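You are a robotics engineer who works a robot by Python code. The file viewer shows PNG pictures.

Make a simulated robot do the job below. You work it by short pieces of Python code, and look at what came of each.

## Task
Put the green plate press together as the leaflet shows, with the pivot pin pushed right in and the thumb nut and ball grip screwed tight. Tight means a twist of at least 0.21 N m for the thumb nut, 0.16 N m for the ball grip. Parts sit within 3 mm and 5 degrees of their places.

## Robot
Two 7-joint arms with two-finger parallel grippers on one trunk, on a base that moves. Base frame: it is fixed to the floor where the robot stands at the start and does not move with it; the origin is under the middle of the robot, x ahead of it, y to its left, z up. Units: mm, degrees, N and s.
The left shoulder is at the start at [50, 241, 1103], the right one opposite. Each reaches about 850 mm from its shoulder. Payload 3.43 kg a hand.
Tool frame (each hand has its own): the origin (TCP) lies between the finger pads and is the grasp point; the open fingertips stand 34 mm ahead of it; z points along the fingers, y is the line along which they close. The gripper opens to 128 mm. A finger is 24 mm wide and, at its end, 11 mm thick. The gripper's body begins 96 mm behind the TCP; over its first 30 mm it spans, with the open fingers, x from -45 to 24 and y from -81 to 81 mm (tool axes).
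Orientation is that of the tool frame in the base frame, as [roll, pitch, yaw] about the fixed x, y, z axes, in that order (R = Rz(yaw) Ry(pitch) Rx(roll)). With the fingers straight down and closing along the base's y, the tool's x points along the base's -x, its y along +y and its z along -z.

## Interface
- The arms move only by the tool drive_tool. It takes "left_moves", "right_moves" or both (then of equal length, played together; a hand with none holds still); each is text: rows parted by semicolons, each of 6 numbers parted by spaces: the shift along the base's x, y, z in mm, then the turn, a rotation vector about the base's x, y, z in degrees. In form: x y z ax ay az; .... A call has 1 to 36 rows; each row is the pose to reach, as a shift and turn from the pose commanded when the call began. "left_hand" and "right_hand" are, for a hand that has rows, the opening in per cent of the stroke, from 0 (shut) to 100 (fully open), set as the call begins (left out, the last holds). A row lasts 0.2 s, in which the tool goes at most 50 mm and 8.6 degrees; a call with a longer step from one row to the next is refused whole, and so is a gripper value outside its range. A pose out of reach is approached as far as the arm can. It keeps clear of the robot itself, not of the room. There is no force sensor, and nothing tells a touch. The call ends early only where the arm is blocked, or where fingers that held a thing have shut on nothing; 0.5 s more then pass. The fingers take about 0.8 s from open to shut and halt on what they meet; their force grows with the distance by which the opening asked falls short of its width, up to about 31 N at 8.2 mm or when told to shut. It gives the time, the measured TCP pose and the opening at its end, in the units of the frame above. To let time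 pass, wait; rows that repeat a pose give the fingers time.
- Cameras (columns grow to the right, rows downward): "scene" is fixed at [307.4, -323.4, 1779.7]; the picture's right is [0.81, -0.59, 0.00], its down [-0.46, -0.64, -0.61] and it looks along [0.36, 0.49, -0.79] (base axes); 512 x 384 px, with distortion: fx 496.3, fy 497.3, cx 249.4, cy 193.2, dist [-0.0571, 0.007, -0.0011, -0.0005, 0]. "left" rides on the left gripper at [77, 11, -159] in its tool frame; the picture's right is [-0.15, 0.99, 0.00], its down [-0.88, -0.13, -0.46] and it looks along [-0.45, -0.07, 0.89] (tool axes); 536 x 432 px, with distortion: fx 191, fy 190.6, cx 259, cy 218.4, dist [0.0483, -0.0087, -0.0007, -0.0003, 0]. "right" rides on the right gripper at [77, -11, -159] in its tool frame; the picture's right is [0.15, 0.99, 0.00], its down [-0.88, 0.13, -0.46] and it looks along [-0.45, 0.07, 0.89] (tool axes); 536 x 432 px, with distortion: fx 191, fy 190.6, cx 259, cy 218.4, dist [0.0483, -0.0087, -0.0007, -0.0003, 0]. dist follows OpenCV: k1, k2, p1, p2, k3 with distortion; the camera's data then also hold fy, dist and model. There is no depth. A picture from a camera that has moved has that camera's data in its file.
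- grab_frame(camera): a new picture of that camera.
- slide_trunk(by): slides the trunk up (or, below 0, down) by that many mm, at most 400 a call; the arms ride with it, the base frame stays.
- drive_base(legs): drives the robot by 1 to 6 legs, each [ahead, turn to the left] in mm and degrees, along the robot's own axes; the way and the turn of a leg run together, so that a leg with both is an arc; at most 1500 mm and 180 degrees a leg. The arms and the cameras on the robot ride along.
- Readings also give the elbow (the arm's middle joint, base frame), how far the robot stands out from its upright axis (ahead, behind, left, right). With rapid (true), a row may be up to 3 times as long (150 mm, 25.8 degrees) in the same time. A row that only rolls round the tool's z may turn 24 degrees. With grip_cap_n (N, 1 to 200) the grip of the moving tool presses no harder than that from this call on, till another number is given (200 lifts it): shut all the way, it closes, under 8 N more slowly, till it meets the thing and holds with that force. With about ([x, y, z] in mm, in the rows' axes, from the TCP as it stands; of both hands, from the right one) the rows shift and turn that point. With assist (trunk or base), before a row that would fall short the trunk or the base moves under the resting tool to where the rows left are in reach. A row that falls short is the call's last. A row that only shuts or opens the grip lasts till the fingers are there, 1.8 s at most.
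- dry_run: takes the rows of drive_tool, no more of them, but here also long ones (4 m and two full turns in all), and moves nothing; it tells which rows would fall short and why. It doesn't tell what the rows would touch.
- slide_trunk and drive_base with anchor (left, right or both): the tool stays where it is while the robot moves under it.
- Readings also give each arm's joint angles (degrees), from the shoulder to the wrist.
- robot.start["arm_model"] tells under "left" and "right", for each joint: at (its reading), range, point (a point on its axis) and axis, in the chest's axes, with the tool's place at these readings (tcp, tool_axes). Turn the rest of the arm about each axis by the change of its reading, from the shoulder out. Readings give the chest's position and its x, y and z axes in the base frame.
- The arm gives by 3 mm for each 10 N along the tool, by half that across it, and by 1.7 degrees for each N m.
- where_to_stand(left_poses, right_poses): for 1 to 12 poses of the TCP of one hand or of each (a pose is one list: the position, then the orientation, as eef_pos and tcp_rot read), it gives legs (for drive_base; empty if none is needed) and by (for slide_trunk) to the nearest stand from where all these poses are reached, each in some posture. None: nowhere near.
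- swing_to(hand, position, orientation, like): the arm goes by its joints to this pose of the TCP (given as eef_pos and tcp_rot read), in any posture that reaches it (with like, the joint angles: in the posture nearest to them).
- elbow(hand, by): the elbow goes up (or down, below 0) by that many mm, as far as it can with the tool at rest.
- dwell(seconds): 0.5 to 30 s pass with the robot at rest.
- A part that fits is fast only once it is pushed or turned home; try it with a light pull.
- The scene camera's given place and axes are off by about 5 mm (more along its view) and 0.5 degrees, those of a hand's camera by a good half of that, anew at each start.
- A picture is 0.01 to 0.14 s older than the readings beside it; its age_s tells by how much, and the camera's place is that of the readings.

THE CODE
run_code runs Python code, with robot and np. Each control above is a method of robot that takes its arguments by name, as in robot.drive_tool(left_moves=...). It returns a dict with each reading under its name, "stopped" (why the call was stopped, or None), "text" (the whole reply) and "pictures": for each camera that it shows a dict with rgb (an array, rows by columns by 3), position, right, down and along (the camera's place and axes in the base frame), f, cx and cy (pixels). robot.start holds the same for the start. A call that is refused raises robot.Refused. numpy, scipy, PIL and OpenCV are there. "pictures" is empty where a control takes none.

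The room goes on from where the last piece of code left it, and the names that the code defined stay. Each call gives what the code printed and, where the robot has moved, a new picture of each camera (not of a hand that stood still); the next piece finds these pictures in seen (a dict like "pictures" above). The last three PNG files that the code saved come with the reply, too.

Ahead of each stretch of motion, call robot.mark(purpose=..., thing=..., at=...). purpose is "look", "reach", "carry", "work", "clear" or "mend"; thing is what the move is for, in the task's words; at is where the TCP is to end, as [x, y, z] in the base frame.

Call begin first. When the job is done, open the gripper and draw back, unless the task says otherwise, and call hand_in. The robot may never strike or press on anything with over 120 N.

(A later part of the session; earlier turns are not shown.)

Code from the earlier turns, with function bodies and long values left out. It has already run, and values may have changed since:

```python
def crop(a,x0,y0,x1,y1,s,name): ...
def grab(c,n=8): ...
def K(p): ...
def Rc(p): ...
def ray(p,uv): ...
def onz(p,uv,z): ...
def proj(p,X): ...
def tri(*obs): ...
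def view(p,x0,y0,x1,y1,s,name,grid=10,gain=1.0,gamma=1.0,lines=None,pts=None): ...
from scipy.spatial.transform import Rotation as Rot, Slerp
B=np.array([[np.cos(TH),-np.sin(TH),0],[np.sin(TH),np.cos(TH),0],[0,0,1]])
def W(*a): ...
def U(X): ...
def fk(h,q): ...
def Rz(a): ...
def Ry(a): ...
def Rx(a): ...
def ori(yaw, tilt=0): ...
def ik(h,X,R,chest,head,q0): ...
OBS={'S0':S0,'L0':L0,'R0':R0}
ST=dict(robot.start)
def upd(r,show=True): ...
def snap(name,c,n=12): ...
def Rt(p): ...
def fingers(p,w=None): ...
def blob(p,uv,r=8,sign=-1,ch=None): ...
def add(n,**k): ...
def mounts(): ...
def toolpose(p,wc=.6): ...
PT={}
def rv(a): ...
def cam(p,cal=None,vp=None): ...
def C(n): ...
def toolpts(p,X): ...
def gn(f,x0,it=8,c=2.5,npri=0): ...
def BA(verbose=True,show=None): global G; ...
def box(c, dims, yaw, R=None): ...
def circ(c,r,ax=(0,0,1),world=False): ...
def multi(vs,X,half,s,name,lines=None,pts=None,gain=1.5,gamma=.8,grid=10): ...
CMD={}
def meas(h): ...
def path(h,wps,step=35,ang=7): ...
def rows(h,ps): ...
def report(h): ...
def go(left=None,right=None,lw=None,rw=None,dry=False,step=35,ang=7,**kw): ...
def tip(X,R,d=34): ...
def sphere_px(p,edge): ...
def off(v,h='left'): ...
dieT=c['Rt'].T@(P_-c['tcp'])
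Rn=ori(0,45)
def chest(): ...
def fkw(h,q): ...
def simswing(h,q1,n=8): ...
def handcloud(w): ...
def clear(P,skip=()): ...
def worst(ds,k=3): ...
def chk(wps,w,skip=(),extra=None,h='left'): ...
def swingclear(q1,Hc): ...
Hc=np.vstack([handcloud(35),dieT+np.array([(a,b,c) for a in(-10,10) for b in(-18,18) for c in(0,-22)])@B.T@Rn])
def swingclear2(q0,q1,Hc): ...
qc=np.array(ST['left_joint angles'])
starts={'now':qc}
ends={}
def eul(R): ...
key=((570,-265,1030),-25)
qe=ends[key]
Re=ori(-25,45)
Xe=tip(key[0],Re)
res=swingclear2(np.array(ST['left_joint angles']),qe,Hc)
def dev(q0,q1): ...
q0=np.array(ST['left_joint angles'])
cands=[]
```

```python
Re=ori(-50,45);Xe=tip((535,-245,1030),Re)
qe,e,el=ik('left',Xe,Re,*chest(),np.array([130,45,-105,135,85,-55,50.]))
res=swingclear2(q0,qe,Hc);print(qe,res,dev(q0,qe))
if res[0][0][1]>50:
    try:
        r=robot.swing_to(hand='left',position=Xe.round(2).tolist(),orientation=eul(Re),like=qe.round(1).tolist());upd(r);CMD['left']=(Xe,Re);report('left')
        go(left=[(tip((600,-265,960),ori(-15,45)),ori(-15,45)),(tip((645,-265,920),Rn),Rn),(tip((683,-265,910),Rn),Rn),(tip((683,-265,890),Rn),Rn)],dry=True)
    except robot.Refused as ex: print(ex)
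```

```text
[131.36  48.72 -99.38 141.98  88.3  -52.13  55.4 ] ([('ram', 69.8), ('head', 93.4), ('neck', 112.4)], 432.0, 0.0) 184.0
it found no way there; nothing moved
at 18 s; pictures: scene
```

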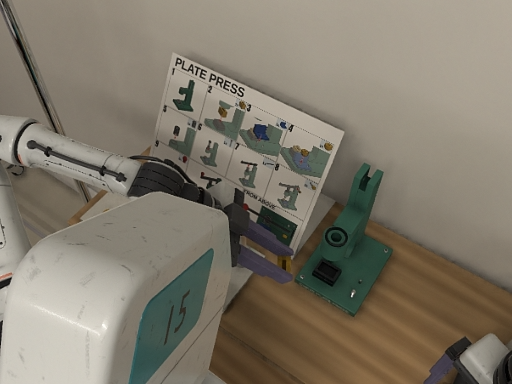

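```python
cands=[]
for tp,yw in [((580,-200,1060),-50),((590,-160,1060),-50),((600,-130,1070),-50)]:
  for j1 in (80,100,120):
    q,e,el=ik('left',tip(tp,ori(yw,45)),ori(yw,45),*chest(),np.array([j1,60,25-j1,130,90,-65,40.]));res=swingclear2(q0,q,Hc);cands.append((tp,yw,q,res[0][0][1]));print(tp,yw,q.round(),round(e),U(el).round(),res,dev(q0,q))
for tp,yw,qe,cl in cands:
    if cl<55: continue
    Re=ori(yw,45);Xe=tip(tp,Re)
    try:
        r=robot.swing_to(hand='left',position=Xe.round(2).tolist(),orientation=eul(Re),like=qe.round(1).tolist());upd(r);CMD['left']=(Xe,Re);report('left');break
    except robot.Refused as ex: print(tp,qe.round(),ex)
```

```text
(580, -200, 1060) -50 [ 92.  53. -56. 133.  90. -78.  36.] 0 [ 434.  216. 1121.] ([('ram', 54.6), ('head', 91.0), ('neck', 103.3)], 397.0, 0.0) 174.0
(580, -200, 1060) -50 [106.  57. -71. 133.  94. -69.  36.] 0 [ 412.  229. 1159.] ([('ram', 65.0), ('head', 91.0), ('neck', 103.3)], 387.0, 0.0) 170.0
(580, -200, 1060) -50 [121.  58. -89. 133.  97. -60.  35.] 0 [ 389.  234. 1197.] ([('ram', 69.7), ('head', 91.0), ('neck', 103.3)], 384.0, 0.0) 167.0
(590, -160, 1060) -50 [ 88.  61. -53. 132.  95. -76.  27.] 0 [ 401.  243. 1110.] ([('ram', 51.1), ('head', 93.4), ('neck', 112.3)], 364.0, 0.0) 137.0
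(590, -160, 1060) -50 [104.  65. -70. 132.  98. -68.  26.] 0 [ 380.  253. 1144.] ([('ram', 55.0), ('head', 93.4), ('neck', 112.3)], 358.0, 0.0) 135.0
(590, -160, 1060) -50 [120.  66. -89. 132. 102. -61.  25.] 0 [ 360.  257. 1176.] ([('ram', 55.0), ('head', 93.4), ('neck', 112.4)], 356.0, 0.0) 135.0
(600, -130, 1070) -50 [ 87.  65. -50. 129.  99. -77.  20.] 0 [ 380.  256. 1108.] ([('ram', 58.6), ('head', 93.4), ('neck', 111.7)], 350.0, 0.0) 114.0
(600, -130, 1070) -50 [103.  69. -68. 129. 103. -69.  18.] 0 [ 360.  265. 1139.] ([('ram', 58.6), ('head', 93.4), ('neck', 111.9)], 347.0, 0.0) 114.0
(600, -130, 1070) -50 [121.  70. -88. 129. 106. -63.  16.] 0 [ 342.  268. 1166.] ([('ram', 58.6), ('head', 93.4), ('neck', 112.4)], 347.0, 0.0) 114.0
(580, -200, 1060) [106.  57. -71. 133.  94. -69.  36.] it found no way there; nothing moved
(580, -200, 1060) [121.  58. -89. 133.  97. -60.  35.] it found no way there; nothing moved
(590, -160, 1060) [104.  65. -70. 132.  98. -68.  26.] it found no way there; nothing moved
(590, -160, 1060) [120.  66. -89. 132. 102. -61.  25.] it found no way there; nothing moved
(600, -130, 1070) [ 87.  65. -50. 129.  99. -77.  20.] it found no way there; nothing moved
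(600, -130, 1070) [103.  69. -68. 129. 103. -69.  18.] it found no way there; nothing moved
(600, -130, 1070) [121.  70. -88. 129. 106. -63.  16.] it found no way there; nothing moved
at 18 s; pictures: scene
```

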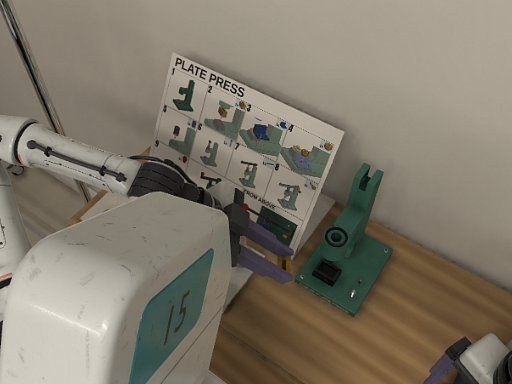

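```python
def P_(tp,yw,tl=45,*a): return (tip(tp,ori(yw,tl)),ori(yw,tl))+a
tail=[P_((550,-200,940),-55),P_((590,-260,930),-20),P_((683,-265,905),0)]
for mid in [[P_((540,-150,940),-65)],[P_((540,-110,940),-65)],[P_((540,-70,940),-65)],[P_((540,-30,940),-65)],[P_((540,10,940),-65)]]:
    print(U(mid[0][0]).round());go(left=mid+tail,dry=True,step=45,ang=8.4);chk(mid+tail,35,extra=Hc[-8:])
```

```text
[ 530. -128.  964.]
14 rows: left hand would fall short: row 6, 7, 8, 9, 10, 11, 12, 13, 14 (row 6: joint 4 at its end (1 is at the shoulder); short by 17.0 mm and 4.0 degrees; another posture of the arm reaches the last pose; with assist the robot looks for a place from which the rows are in reach)
clearance [('head', 8.7), ('neck', 21.8), ('base', 22.6), ('bench', 30.6)]
[530. -88. 964.]
15 rows: left hand would fall short: row 7, 8, 9, 10, 11, 12, 13, 14, 15 (row 7: joint 4 at its end (1 is at the shoulder); short by 31.0 mm and 4.0 degrees; another posture of the arm reaches the last pose; with assist the robot looks for a place from which the rows are in reach)
clearance [('head', 8.7), ('neck', 21.8), ('base', 22.6), ('spring', 23.6)]
[530. -48. 964.]
16 rows: left hand would fall short: row 8, 9, 10, 11, 12, 13, 14, 15, 16 (row 8: joint 4 at its end (1 is at the shoulder); short by 46.0 mm and 3.0 degrees; another posture of the arm reaches the last pose; with assist the robot looks for a place from which the rows are in reach)
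clearance [('head', 8.7), ('ram', 21.7), ('neck', 21.8), ('base', 22.6)]
[530.  -8. 964.]
18 rows: left hand would fall short: row 9, 10, 11, 12, 13, 14, 15, 16, 17, 18 (row 9: joint 4 at its end (1 is at the shoulder); short by 11.0 mm and 1.0 degrees; another posture of the arm reaches the last pose; with assist the robot looks for a place from which the rows are in reach)
clearance [('head', 8.7), ('ram', 20.0), ('neck', 21.8), ('base', 22.6)]
[530.  32. 964.]
20 rows: left hand would fall short: row 11, 12, 13, 14, 15, 16, 17, 18, 19, 20 (row 11: joint 4 at its end (1 is at the shoulder); short by 11.0 mm and 1.0 degrees; another posture of the arm reaches the last pose; with assist the robot looks for a place from which the rows are in reach)
clearance [('head', 8.7), ('ram', 19.1), ('neck', 21.8), ('base', 22.6)]
at 18 s; pictures: scene
```

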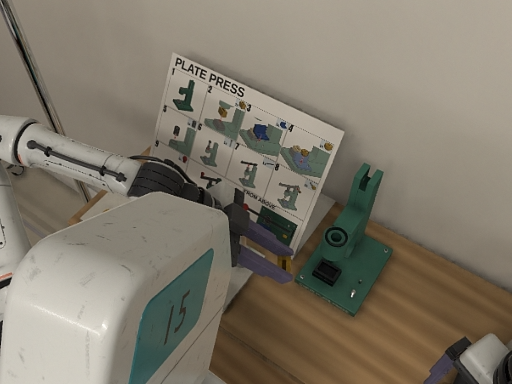

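```python
tail=[P_((540,-230,950),-70),P_((590,-280,940),-30),P_((683,-265,905),0)]
for mid in [[P_((535,-150,950),-75)],[P_((535,-110,950),-75)],[P_((535,-70,950),-75)],[P_((535,-30,950),-75)],[P_((535,10,950),-75)],[P_((535,50,950),-75)]]:
    print(U(mid[0][0]).round());go(left=mid+tail,dry=True,step=45,ang=8.4);chk(mid+tail,35,extra=Hc[-8:])
```

```text
[ 529. -127.  974.]
15 rows: left hand would fall short: row 11, 12, 13, 14, 15 (row 11: joint 1, 2 at its end (1 is at the shoulder); short by 13.0 mm and 7.0 degrees; another posture of the arm reaches the last pose; with assist the robot looks for a place from which the rows are in reach)
clearance [('head', 8.7), ('neck', 21.8), ('base', 22.6), ('bench', 30.6)]
[529. -87. 974.]
16 rows: left hand would fall short: row 12, 13, 14, 15, 16 (row 12: joint 1, 2 at its end (1 is at the shoulder); short by 14.0 mm and 7.0 degrees; another posture of the arm reaches the last pose; with assist the robot looks for a place from which the rows are in reach)
clearance [('head', 8.7), ('neck', 21.8), ('base', 22.6), ('ram', 28.5)]
[529. -47. 974.]
18 rows: every row is in reach
clearance [('head', 8.7), ('neck', 21.8), ('base', 22.6), ('ram', 26.2)]
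[529.  -7. 974.]
20 rows: every row is in reach
clearance [('head', 8.7), ('neck', 21.8), ('base', 22.6), ('ram', 24.2)]
[529.  33. 974.]
21 rows: every row is in reach
clearance [('head', 8.7), ('neck', 21.8), ('base', 22.6), ('ram', 25.1)]
[529.  73. 974.]
23 rows: every row is in reach
clearance [('head', 8.7), ('neck', 21.8), ('base', 22.6), ('ram', 25.9)]
at 18 s; pictures: scene
```

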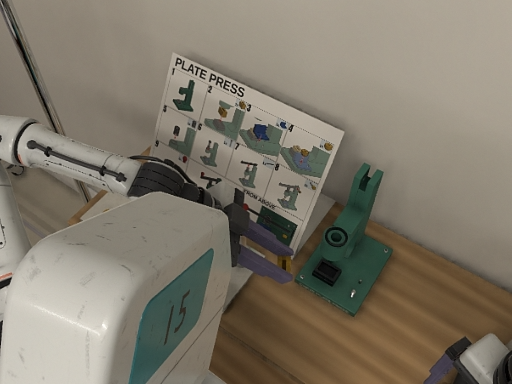

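```python
robot.mark(purpose='mend',thing='yellow die',at=tail[0][0].round(1).tolist())
go(left=[P_((535,-60,950),-75),tail[0]],step=40)
go(left=tail[1:],dry=True);
```

```text
left at [ 532.5 -206.5  974.4] err [0.7 0.9 0.4] rot err [ 0.02 -0.07 -0.23] w 35.0 q [-46.3, 126.4, 51.4, 138.0, 98.1, -26.9, 10.5] elbow [ 380.  224. 1231.] chest [241.1, -180.8, 1103.7] t 21.0
 None ["left joints allow a turn about the tool's z of: [180.0, -220.0]"]
11 rows: left hand would fall short: row 6, 7, 8, 9, 10, 11 (row 6: joint 1, 2 at its end (1 is at the shoulder); short by 13.0 mm and 7.0 degrees; another posture of the arm reaches the last pose; with assist the robot looks for a place from which the rows are in reach)
at 21 s; pictures: scene, left
```

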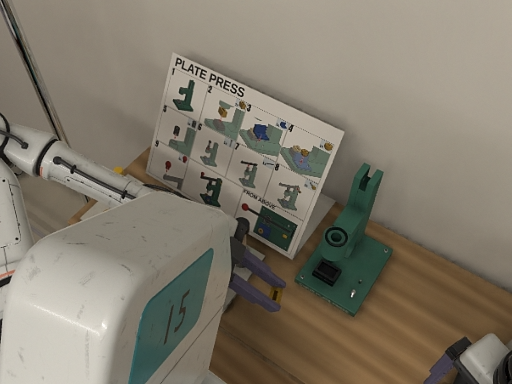

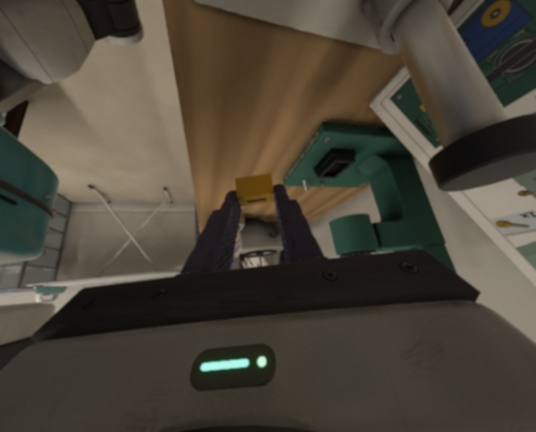

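```python
snap('L9','left');snap('S9','scene');snap('R9','right')
go(left=[P_((535,-55,950),-75)],step=40)
upd(robot.elbow(hand='left',by=-150),False);report('left')
```

```text
left at [528.8 -30.7 975.2] err [0.  1.1 1.2] rot err [-0.31 -0.01  0.33] w 35.0 q [-39.9, 85.8, 49.7, 128.8, 121.9, -63.7, -41.1] elbow [ 241.  297. 1089.] chest [241.2, -181.0, 1103.7] t 22.5
 None ["left joints allow a turn about the tool's z of: [130.0, -210.0]"]
left at [529.  -30.8 975.2] err [0.2 1.  1.2] rot err [-0.21  0.02  0.33] w 35.0 q [13.9, 54.8, 14.8, 128.7, 104.0, -95.2, -27.6] elbow [293. 241. 938.] chest [241.9, -180.7, 1101.6] t 24.6
at 25 s; pictures: scene, left
```

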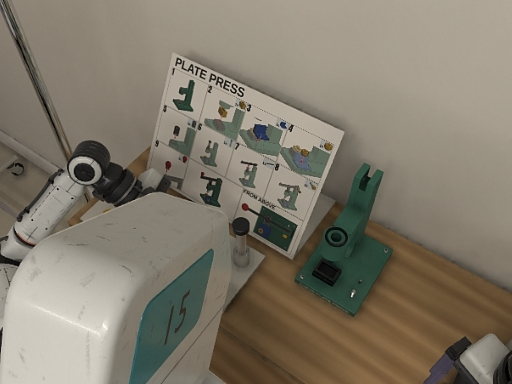

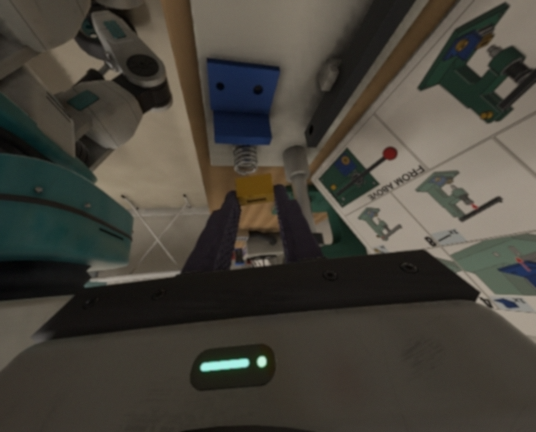

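```python
snap('L10','left')
robot.mark(purpose='carry',thing='yellow die',at=tip((682.5,-265,894),ori(0,45)).round(1).tolist())
go(left=[P_((540,-220,950),-70)],step=40)
if ST['left_joint angles'][0]>20 and ST['left_joint angles'][1]<75:
    upd(robot.elbow(hand='left',by=1140-ST['left_elbow'][2]),False);report('left')
go(left=tail[1:],dry=True);
```

```text
left at [ 532.7 -196.9  976. ] err [0.9 0.5 2. ] rot err [ 0.   -0.3  -0.22] w 35.0 q [42.8, 38.5, -26.1, 138.1, 77.8, -89.7, 5.5] elbow [413. 167. 932.] chest [240.8, -180.4, 1102.5] t 26.1
 None ["left joints allow a turn about the tool's z of: [180.0, -170.0]"]
left at [ 533.3 -196.8  976.3] err [1.5 0.6 2.3] rot err [-0.14  0.1  -0.14] w 35.0 q [102.0, 62.8, -93.6, 137.8, 92.6, -46.0, 9.3] elbow [ 387.  248. 1137.] chest [240.9, -180.6, 1102.4] t 28.3
11 rows: every row is in reach
at 28 s; pictures: scene, left
```

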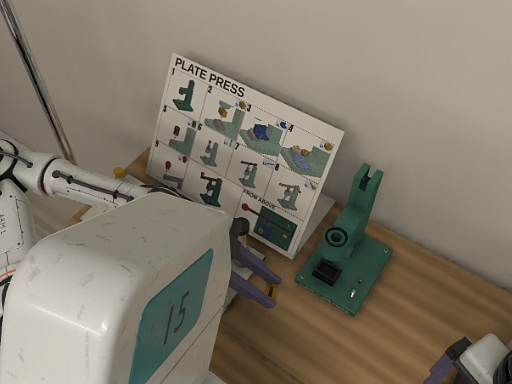

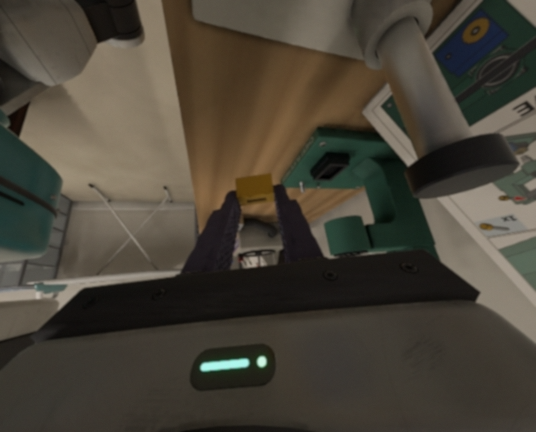

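```python
wp=[P_((590,-270,940),-30),P_((648,-265,922),0,45,20)];chk(wp,35,extra=Hc[-8:])
go(left=wp)
snap('L11','left');snap('R11','right');snap('S11','scene');off('L11')
def diebox(c): return box(U(c['tcp']+c['Rt']@dieT),(20,35.5,21),0,R=c['Rt']@Rn.T@B)
c=C('L11')
view(c,190,130,330,260,9,'a.png',gain=2.2,gamma=.6)
multi(['L11','R11'],(660,-265,895),45,8,'b.png',lines=diebox(c)+box((675,-265.2,885),(33,48,21),0),gain=2,gamma=.6)
multi(['L7','L8','L9'],(675,-265,880),30,8,'c.png',gain=2.5,gamma=.55)
```

```text
clearance [('head', 21.0), ('neck', 35.6), ('ram', 36.4), ('base', 39.6)]
left at [ 623.6 -264.   945.8] err [-0.3  1.  -0.2] rot err [-0.42 -0.   -0.12] w 35.0 q [100.2, 12.6, -96.7, 119.4, 53.8, -95.9, 109.0] elbow [ 530.   24. 1155.] chest [240.8, -180.4, 1102.6] t 30.9
 None ["left joints allow a turn about the tool's z of: [300.0, -80.0]"]
L11 true-cmd [ 0.48  0.75 -1.31] [-0.36 -0.06  0.02]
at 31 s; pictures: scene, left, a.png, b.png, c.png
```

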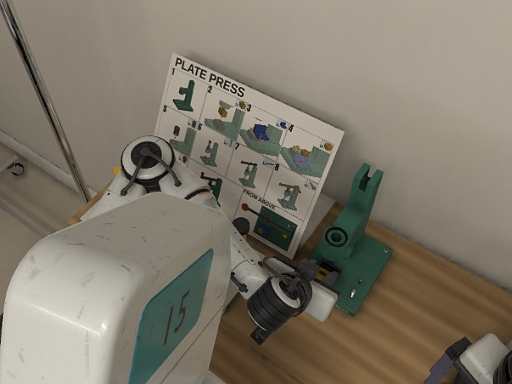

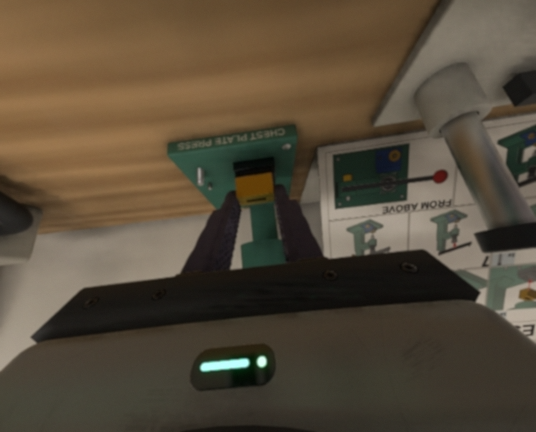

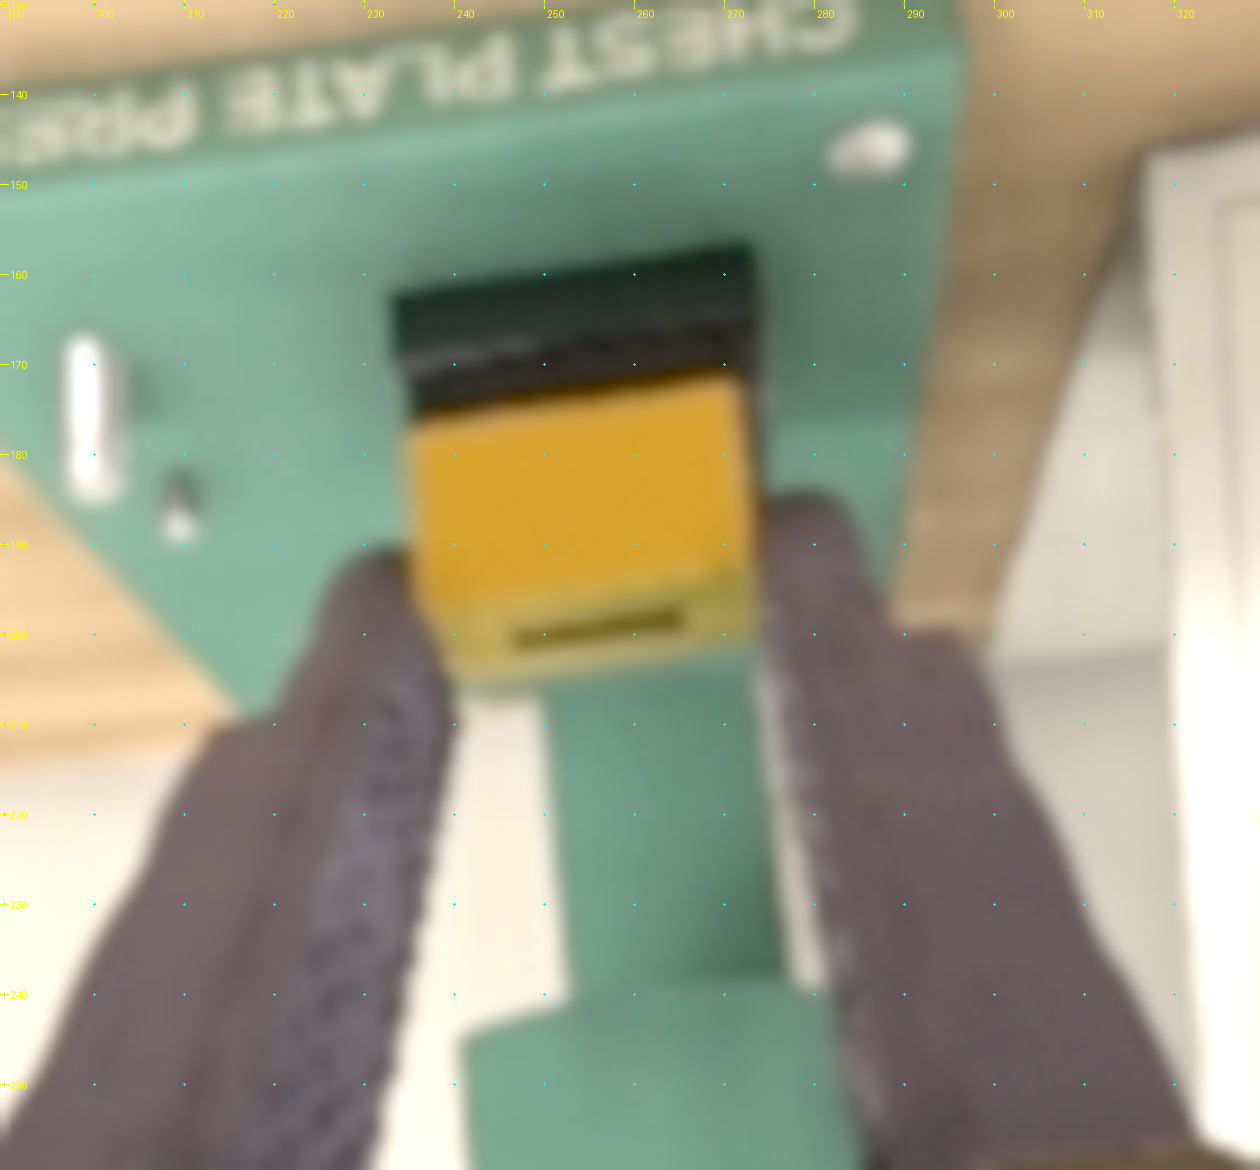

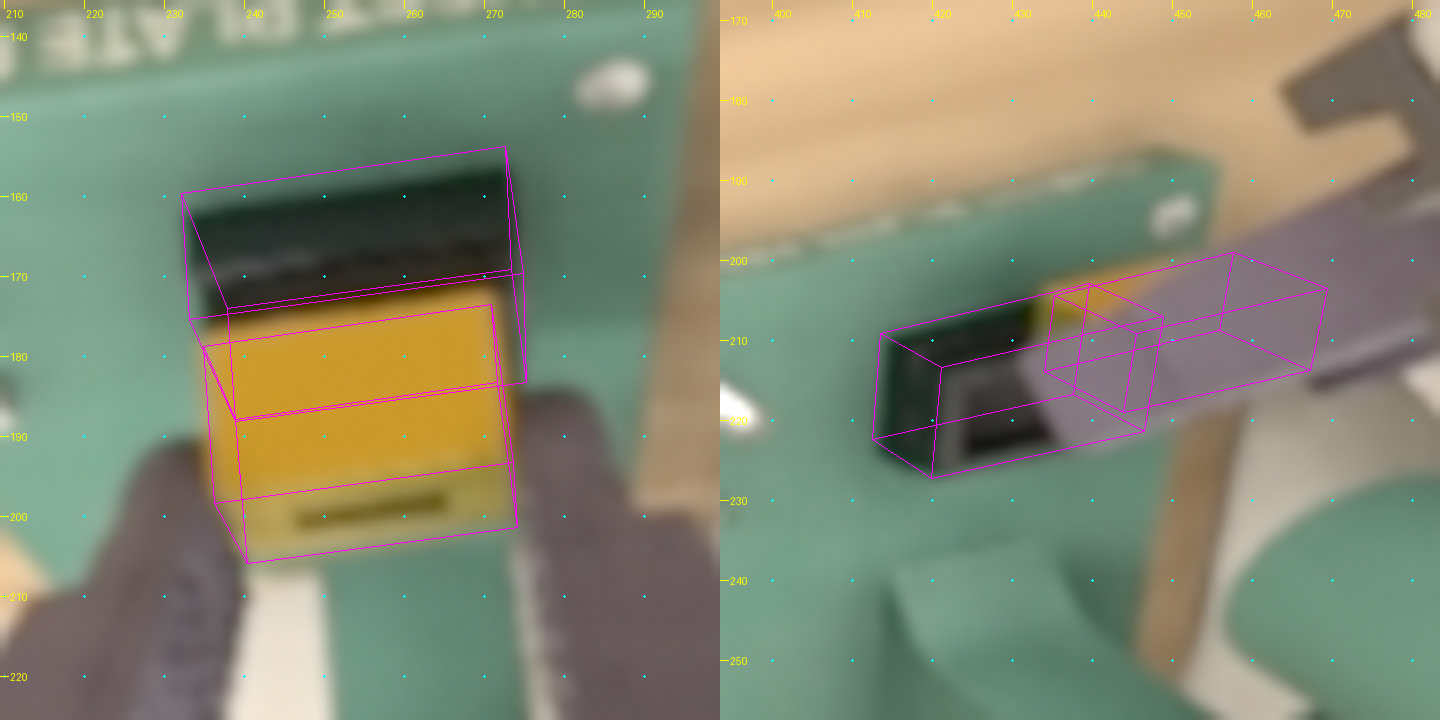

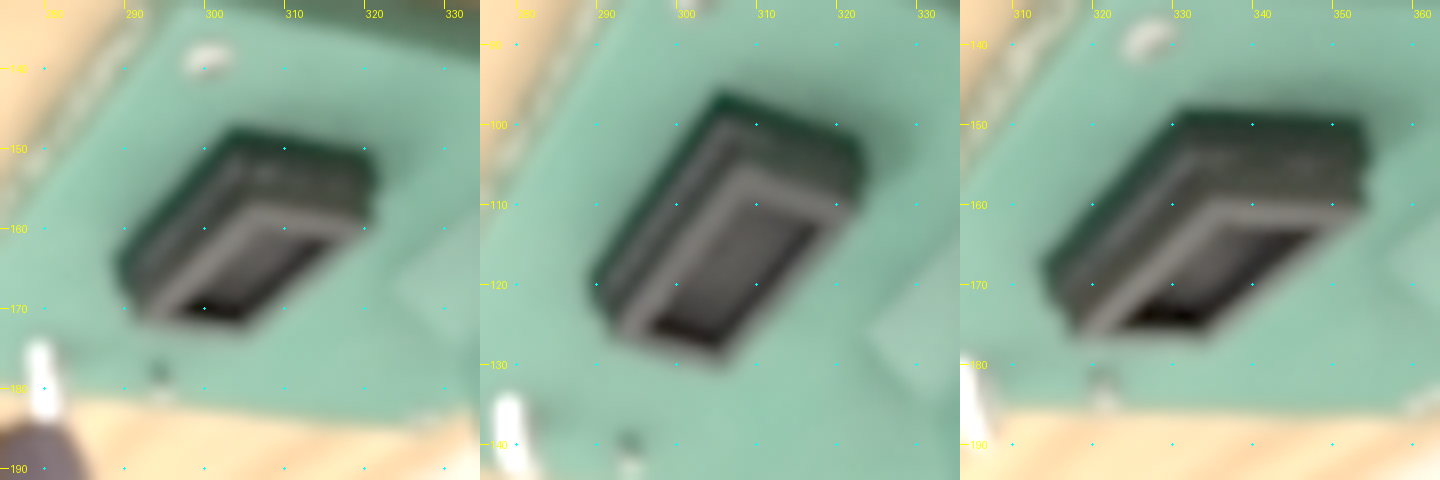

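```python
view(C('L8'),250,35,420,250,6,'a.png',gain=2,gamma=.7)
view(C('L11'),155,110,455,225,5,'b.png',gain=1.6,gamma=.7)
view(C('L9'),275,85,425,260,7,'c.png',gain=1.8,gamma=.7)
```

```text
at 31 s; pictures: a.png, b.png, c.png
```

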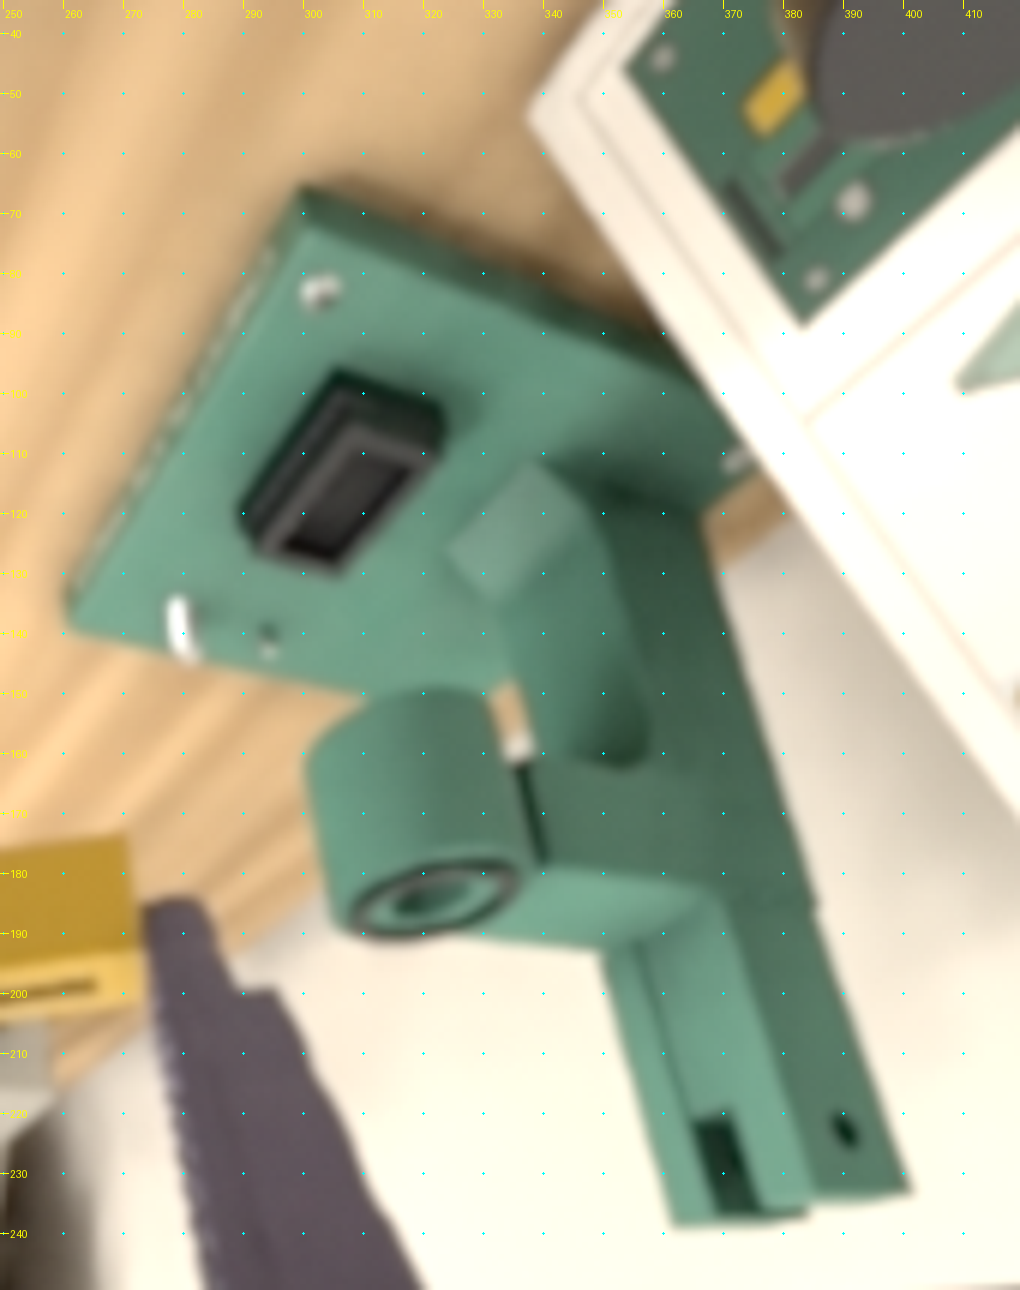

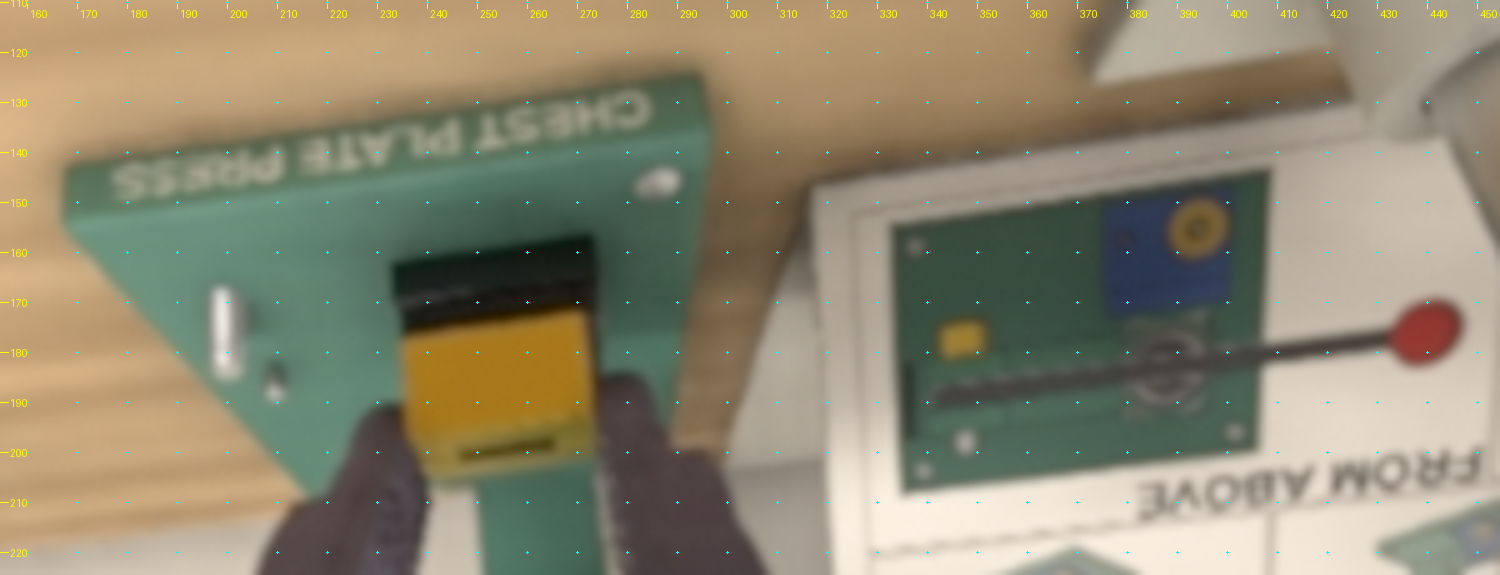

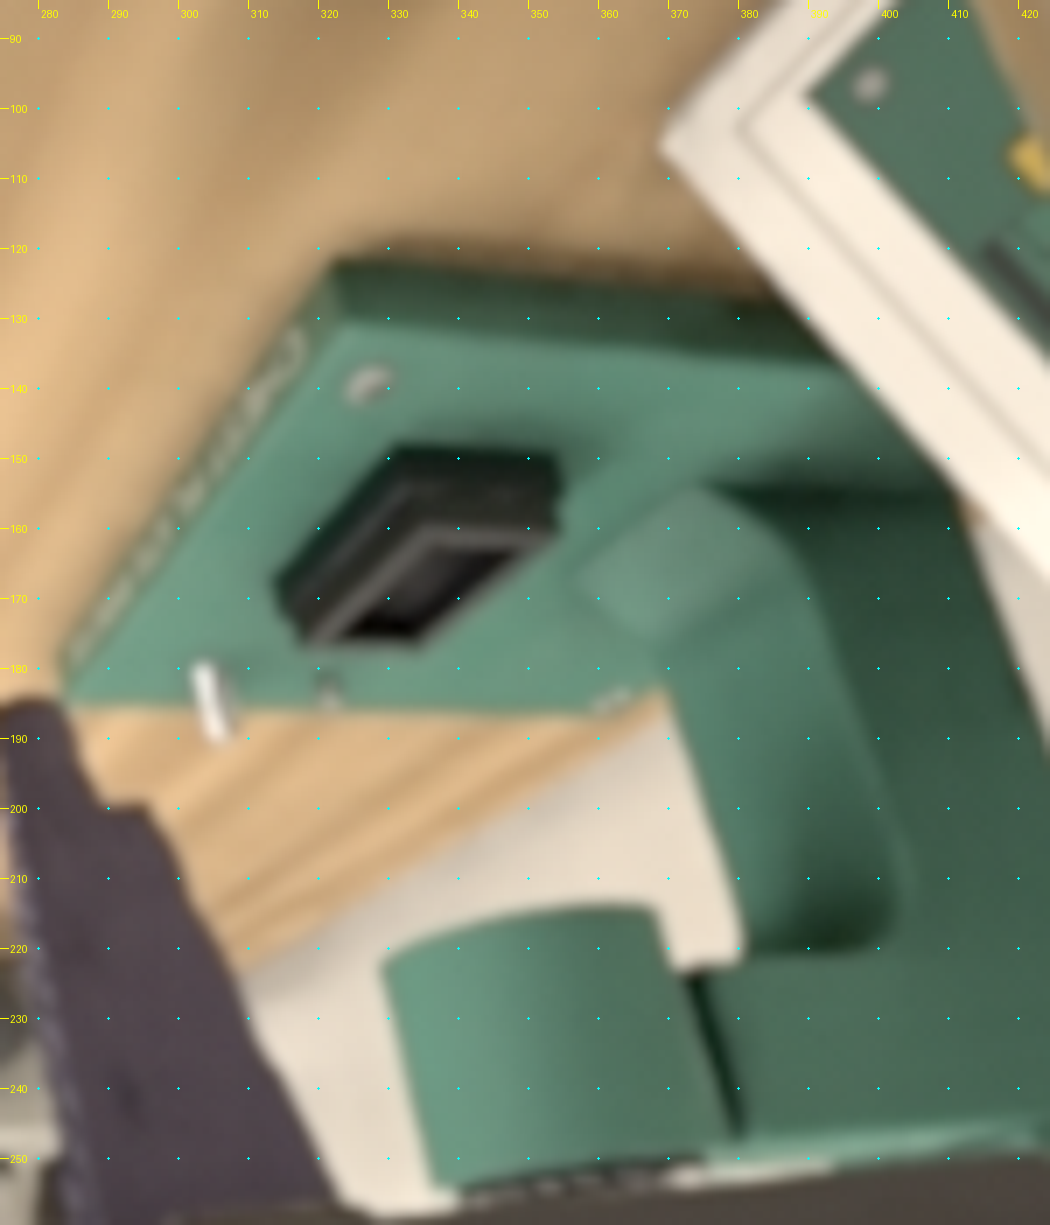

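```python
add('screwFL',L8=(302.9,83.2),L9=(327.2,139.3),L11=(286,146.3),L7=(300.6,138.9))
add('leafBR',L8=(337,53.8),L9=(368.5,105.3),L11=(316.5,146.7))
add('trayBR',L11=(372.5,126.5));add('lf_pin',L11=(347.1,177.3));add('lf_nut',L11=(394.2,155.2));add('lf_knob',L11=(439.8,176.1))
add('ring',L8=(322,184.4));add('hole',L8=(321.8,184))
add('forkLBo',L8=(402,233.5));add('forkRFo',L8=(361.5,239.2));add('forkLFo',L8=(384.6,237.2))
add('doweltop',L8=(294.4,142.6),L9=(321.8,184.6),L11=(209.6,188.2),L7=(294.9,180.5))
add('studtop',L8=(281.3,143.8),L9=(306.6,189.7),L11=(200.8,184.2),L7=(281,183.3))
add('nest',L7=(306.3,165.5),L8=(307.2,118.6),L9=(334.5,169.3))
add('nestbFL',L7=(303.4,147),L8=(305.3,95.6),L9=(331,147.9),L11=(273.2,156.1),R3=(442.5,203.3))
add('nestbFR',L7=(288.3,164.8),L8=(288.6,119.6),L9=(313.2,167.6),L11=(232.8,162.4),R3=(413.8,209.8),S0=(331.8,286.2))
add('nestbBL',L7=(321,150.6),L8=(323,101.5),L9=(354,149.2))
add('baseFLb',L8=(299.5,64.8),L9=(321.7,121.3),L11=(294.8,123.8))
add('baseFRb',L8=(260,135.3),L9=(282.6,178.5),L11=(167.3,143.2),R3=(376,203.8),S0=(353,316.4))
BA(show=['nest','base','ring','hole','fork','stud','dowel','screw','die','tray'])
```

```text
L0 rms 0.28 [('fc2', [-0.2, 0.8])] [ 0.15  0.07  0.09 -0.01 -0.03 -0.  ]
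L1 rms 0.22 [] [ 0.42  0.08  0.12 -0.01 -0.02  0.02]
L11 rms 0.29 [('nestbFL', [0.5, 0.7])] [-0.08 -0.28  0.13  0.01  0.    0.01]
L2 rms 0.22 [('screwFL', [-0.1, 0.8])] [-0.18  0.33  0.15 -0.05  0.01 -0.  ]
L3 rms 0.10 [] [-0.05 -0.29 -0.11 -0.   -0.01 -0.02]
L7 rms 0.38 [('studtop', [0.7, 0.3]), ('nestbFR', [-0.0, -1.1])] [-0.03  0.33 -0.3  -0.03  0.04 -0.02]
L8 rms 0.30 [('baseFRb', [-0.1, -1.3])] [-0.23 -0.12 -0.02 -0.01  0.03  0.03]
L9 rms 0.21 [] [-0.31 -0.49 -0.04  0.04 -0.02 -0.01]
R0 rms 0.26 [('trayBR', [0.7, -0.1])] [ 0.06 -0.03 -0.14  0.04 -0.    0.  ]
R1 rms 0.26 [('leafBR', [0.8, -0.2])] [ 0.07 -0.02  0.06 -0.05  0.01  0.02]
R2 rms 0.26 [] [ 0.04  0.11 -0.09 -0.   -0.   -0.01]
R3 rms 0.27 [('nestbFL', [-0.7, -0.2]), ('nestbFR', [0.7, -0.1])] [ 0.15  0.27  0.15 -0.05 -0.02  0.03]
S0 rms 0.19 [] 
L2 scr 3 [-0.24 -0.84]
scene [-0.21 -1.69  0.22 -0.1   0.16 -0.07] [2.73 1.9  1.67 0.15 0.13 0.06]
left [-4.49  0.35  6.08 -0.42  0.25 -0.15] [0.4  0.23 0.53 0.07 0.06 0.06]
right [ 2.01 -1.71  0.62 -0.16 -0.05 -0.04] [0.44 0.21 0.56 0.07 0.05 0.06]
[  11.51   32.1     0.7    23.61 -106.01   28.88   52.71]
trayFL [487.1 266.6 857.2] [0.6 1.  1.8]
trayBL [647.8 266.  858.5] [1.  1.4 2.4]
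trayFR [ 485.6 -133.8  858.1] [0.5 0.6 1. ]
trayBR [ 644.9 -134.9  859.7] [0.5 0.7 0.7]
die [539.2  60.6 882.7] [0.4 0.5 0.7]
screwFL [ 641.5 -226.8  869.3] [0.4 0.4 0.5]
screwBR [ 797.3 -342.6  868.3] [1.4 0.9 2.1]
ring [ 675.5 -264.5 1011. ] [0.4 0.4 0.5]
baseBR [ 811.  -354.9  863.5] [1.5 0.8 2.1]
forkLBo [ 795.5 -245.6 1092. ] [0.6 0.5 0.7]
forkRBo [ 797.5 -284.8 1089.3] [3.3 1.8 4.9]
forkRBi [ 797.6 -271.8 1089.3] [3.4 2.1 5.2]
forkLBi [ 798.8 -257.3 1088. ] [3.5 2.4 5.4]
forkLFo [ 752.5 -246.3 1097.3] [0.6 0.5 0.7]
forkRFo [ 755.1 -284.4 1091.7] [0.6 0.5 0.8]
studtop [ 662.9 -330.6  888.1] [0.6 0.4 0.6]
doweltop [ 697.2 -331.2  876.9] [0.5 0.4 0.6]
hole [ 675.6 -264.8 1009.7] [0.4 0.4 0.5]
nest [ 675.9 -265.2  886.5] [0.5 0.4 0.6]
nestbFL [ 656.4 -240.9  870.1] [0.5 0.4 0.6]
nestbFR [ 657.2 -289.7  869.4] [0.5 0.4 0.6]
nestbBL [ 692.1 -240.   870.6] [2.1 0.9 1.7]
baseFLb [ 630.8 -216.2  852.5] [0.6 0.4 0.7]
baseFRb [ 631.5 -354.3  852.5] [0.6 0.4 0.6]
at 31 s; pictures: none, as the robot has not moved
```

```python
c=C('L5');die=U(PT['die']);print(c['Rt'].T@(W(die)-c['tcp']))
o,d=ray(c,(256.1,199.4));P2=o+d*((W(die)-o)@d);dieT=c['Rt'].T@(P2-c['tcp']);print(dieT)
c=C('L11');e=off('L11');print('die now',U(c['tcp']+c['Rt']@dieT))
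nestL=box((675.7,-265.1,886.5),(21,37,0),0)+box((675.7,-265.1,886.5),(31,47,0),0)+box((675.7,-265.1,869),(36,48,0),0)
multi(['L11','R11','S11'],(655,-265,900),28,10,'b.png',lines=diebox(c)+nestL,gain=2,gamma=.6)
multi(['L8','L9','S0','R3'],(675,-265,880),24,11,'c.png',lines=nestL,gain=2.5,gamma=.55)
```

```text
[ 1.43  0.36 24.6 ]
[ 1.55 -0.11 24.62]
L11 true-cmd [ 0.13  0.41 -0.6 ] [-0.38 -0.04 -0.02]
die now [ 640.41 -264.83  926.95]
at 31 s; pictures: b.png, c.png
```

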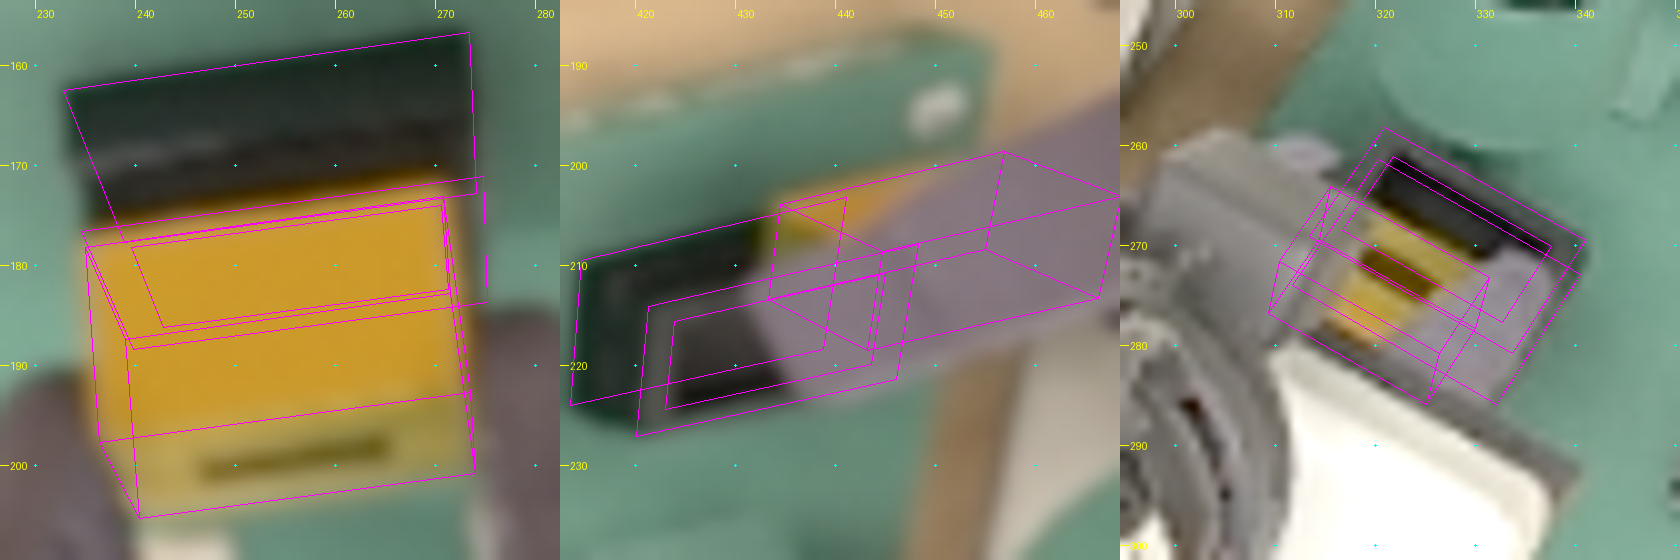

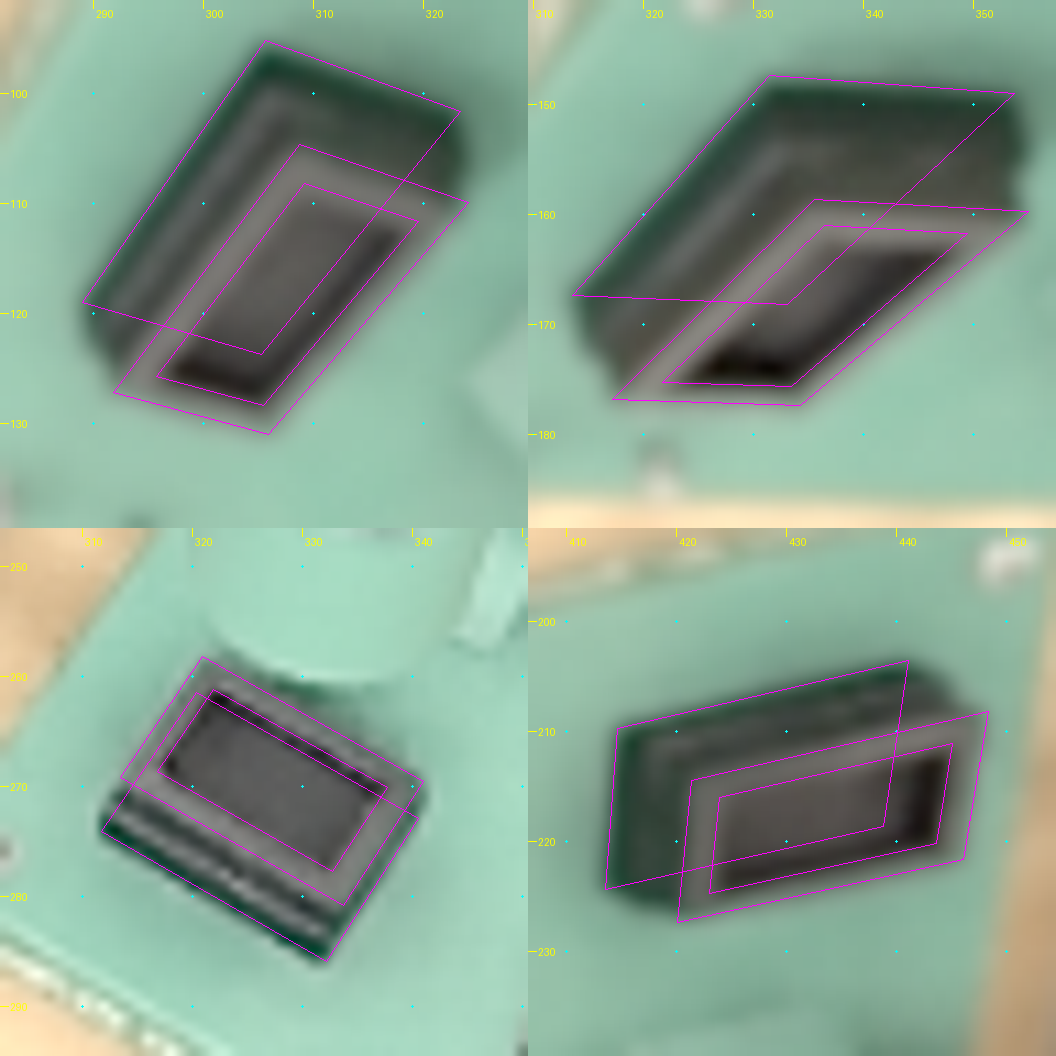

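```python
def want(v,ptT,target,Rw,h='left'):
    # command that brings tool point ptT to bench point target with true orientation Rw, using the error seen in view v
    c=C(v);X0,R0_=OBS[v]['cmd'];e=c['tcp']-X0;dR=c['Rt']@R0_.T
    return W(target)-Rw@np.array(ptT,float)-e,dR.T@Rw
_snap=snap
def snap(name,c,n=12):
    p=_snap(name,c,n)
    if c!='scene': p['cmd']=CMD[c]
    return p
L11['cmd']=CMD['left']
def diebox(c): return box(U(c['tcp']+c['Rt']@dieT),(20,35.5,22.5),0,R=c['Rt']@Rn.T@B)
wp=[want('L11',dieT,(668,-265.1,917),Rn)+(20,),want('L11',dieT,(676,-265.1,912),Rn)+(10,)]
go(left=wp)
def snaps(n):
    snap('L%d'%n,'left');snap('R%d'%n,'right');snap('S%d'%n,'scene');off('L%d'%n);return C('L%d'%n)
c=snaps(12);print('die now',U(c['tcp']+c['Rt']@dieT))
multi(['L12','R12','S12'],(672,-265,893),26,11,'b.png',lines=diebox(c)+nestL,gain=2,gamma=.7)
multi(['L12','R12','S12'],(672,-265,893),26,11,'c.png',gain=2,gamma=.7)
```

```text
left at [ 661.9 -263.8  930.6] err [ 2.4  1.6 -0.5] rot err [-0.09 -0.14 -0.04] w 35.0 q [98.3, 13.6, -98.7, 113.4, 50.6, -91.1, 104.0] elbow [ 528.   32. 1146.] chest [241.1, -180.5, 1102.6] t 31.8
 None ["left joints allow a turn about the tool's z of: [300.0, -100.0]"]
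L12 true-cmd [ 2.08  1.38 -1.25] [-0.06 -0.17 -0.1 ]
die now [ 677.99 -264.05  911.38]
at 32 s; pictures: scene, left, b.png, c.png
```

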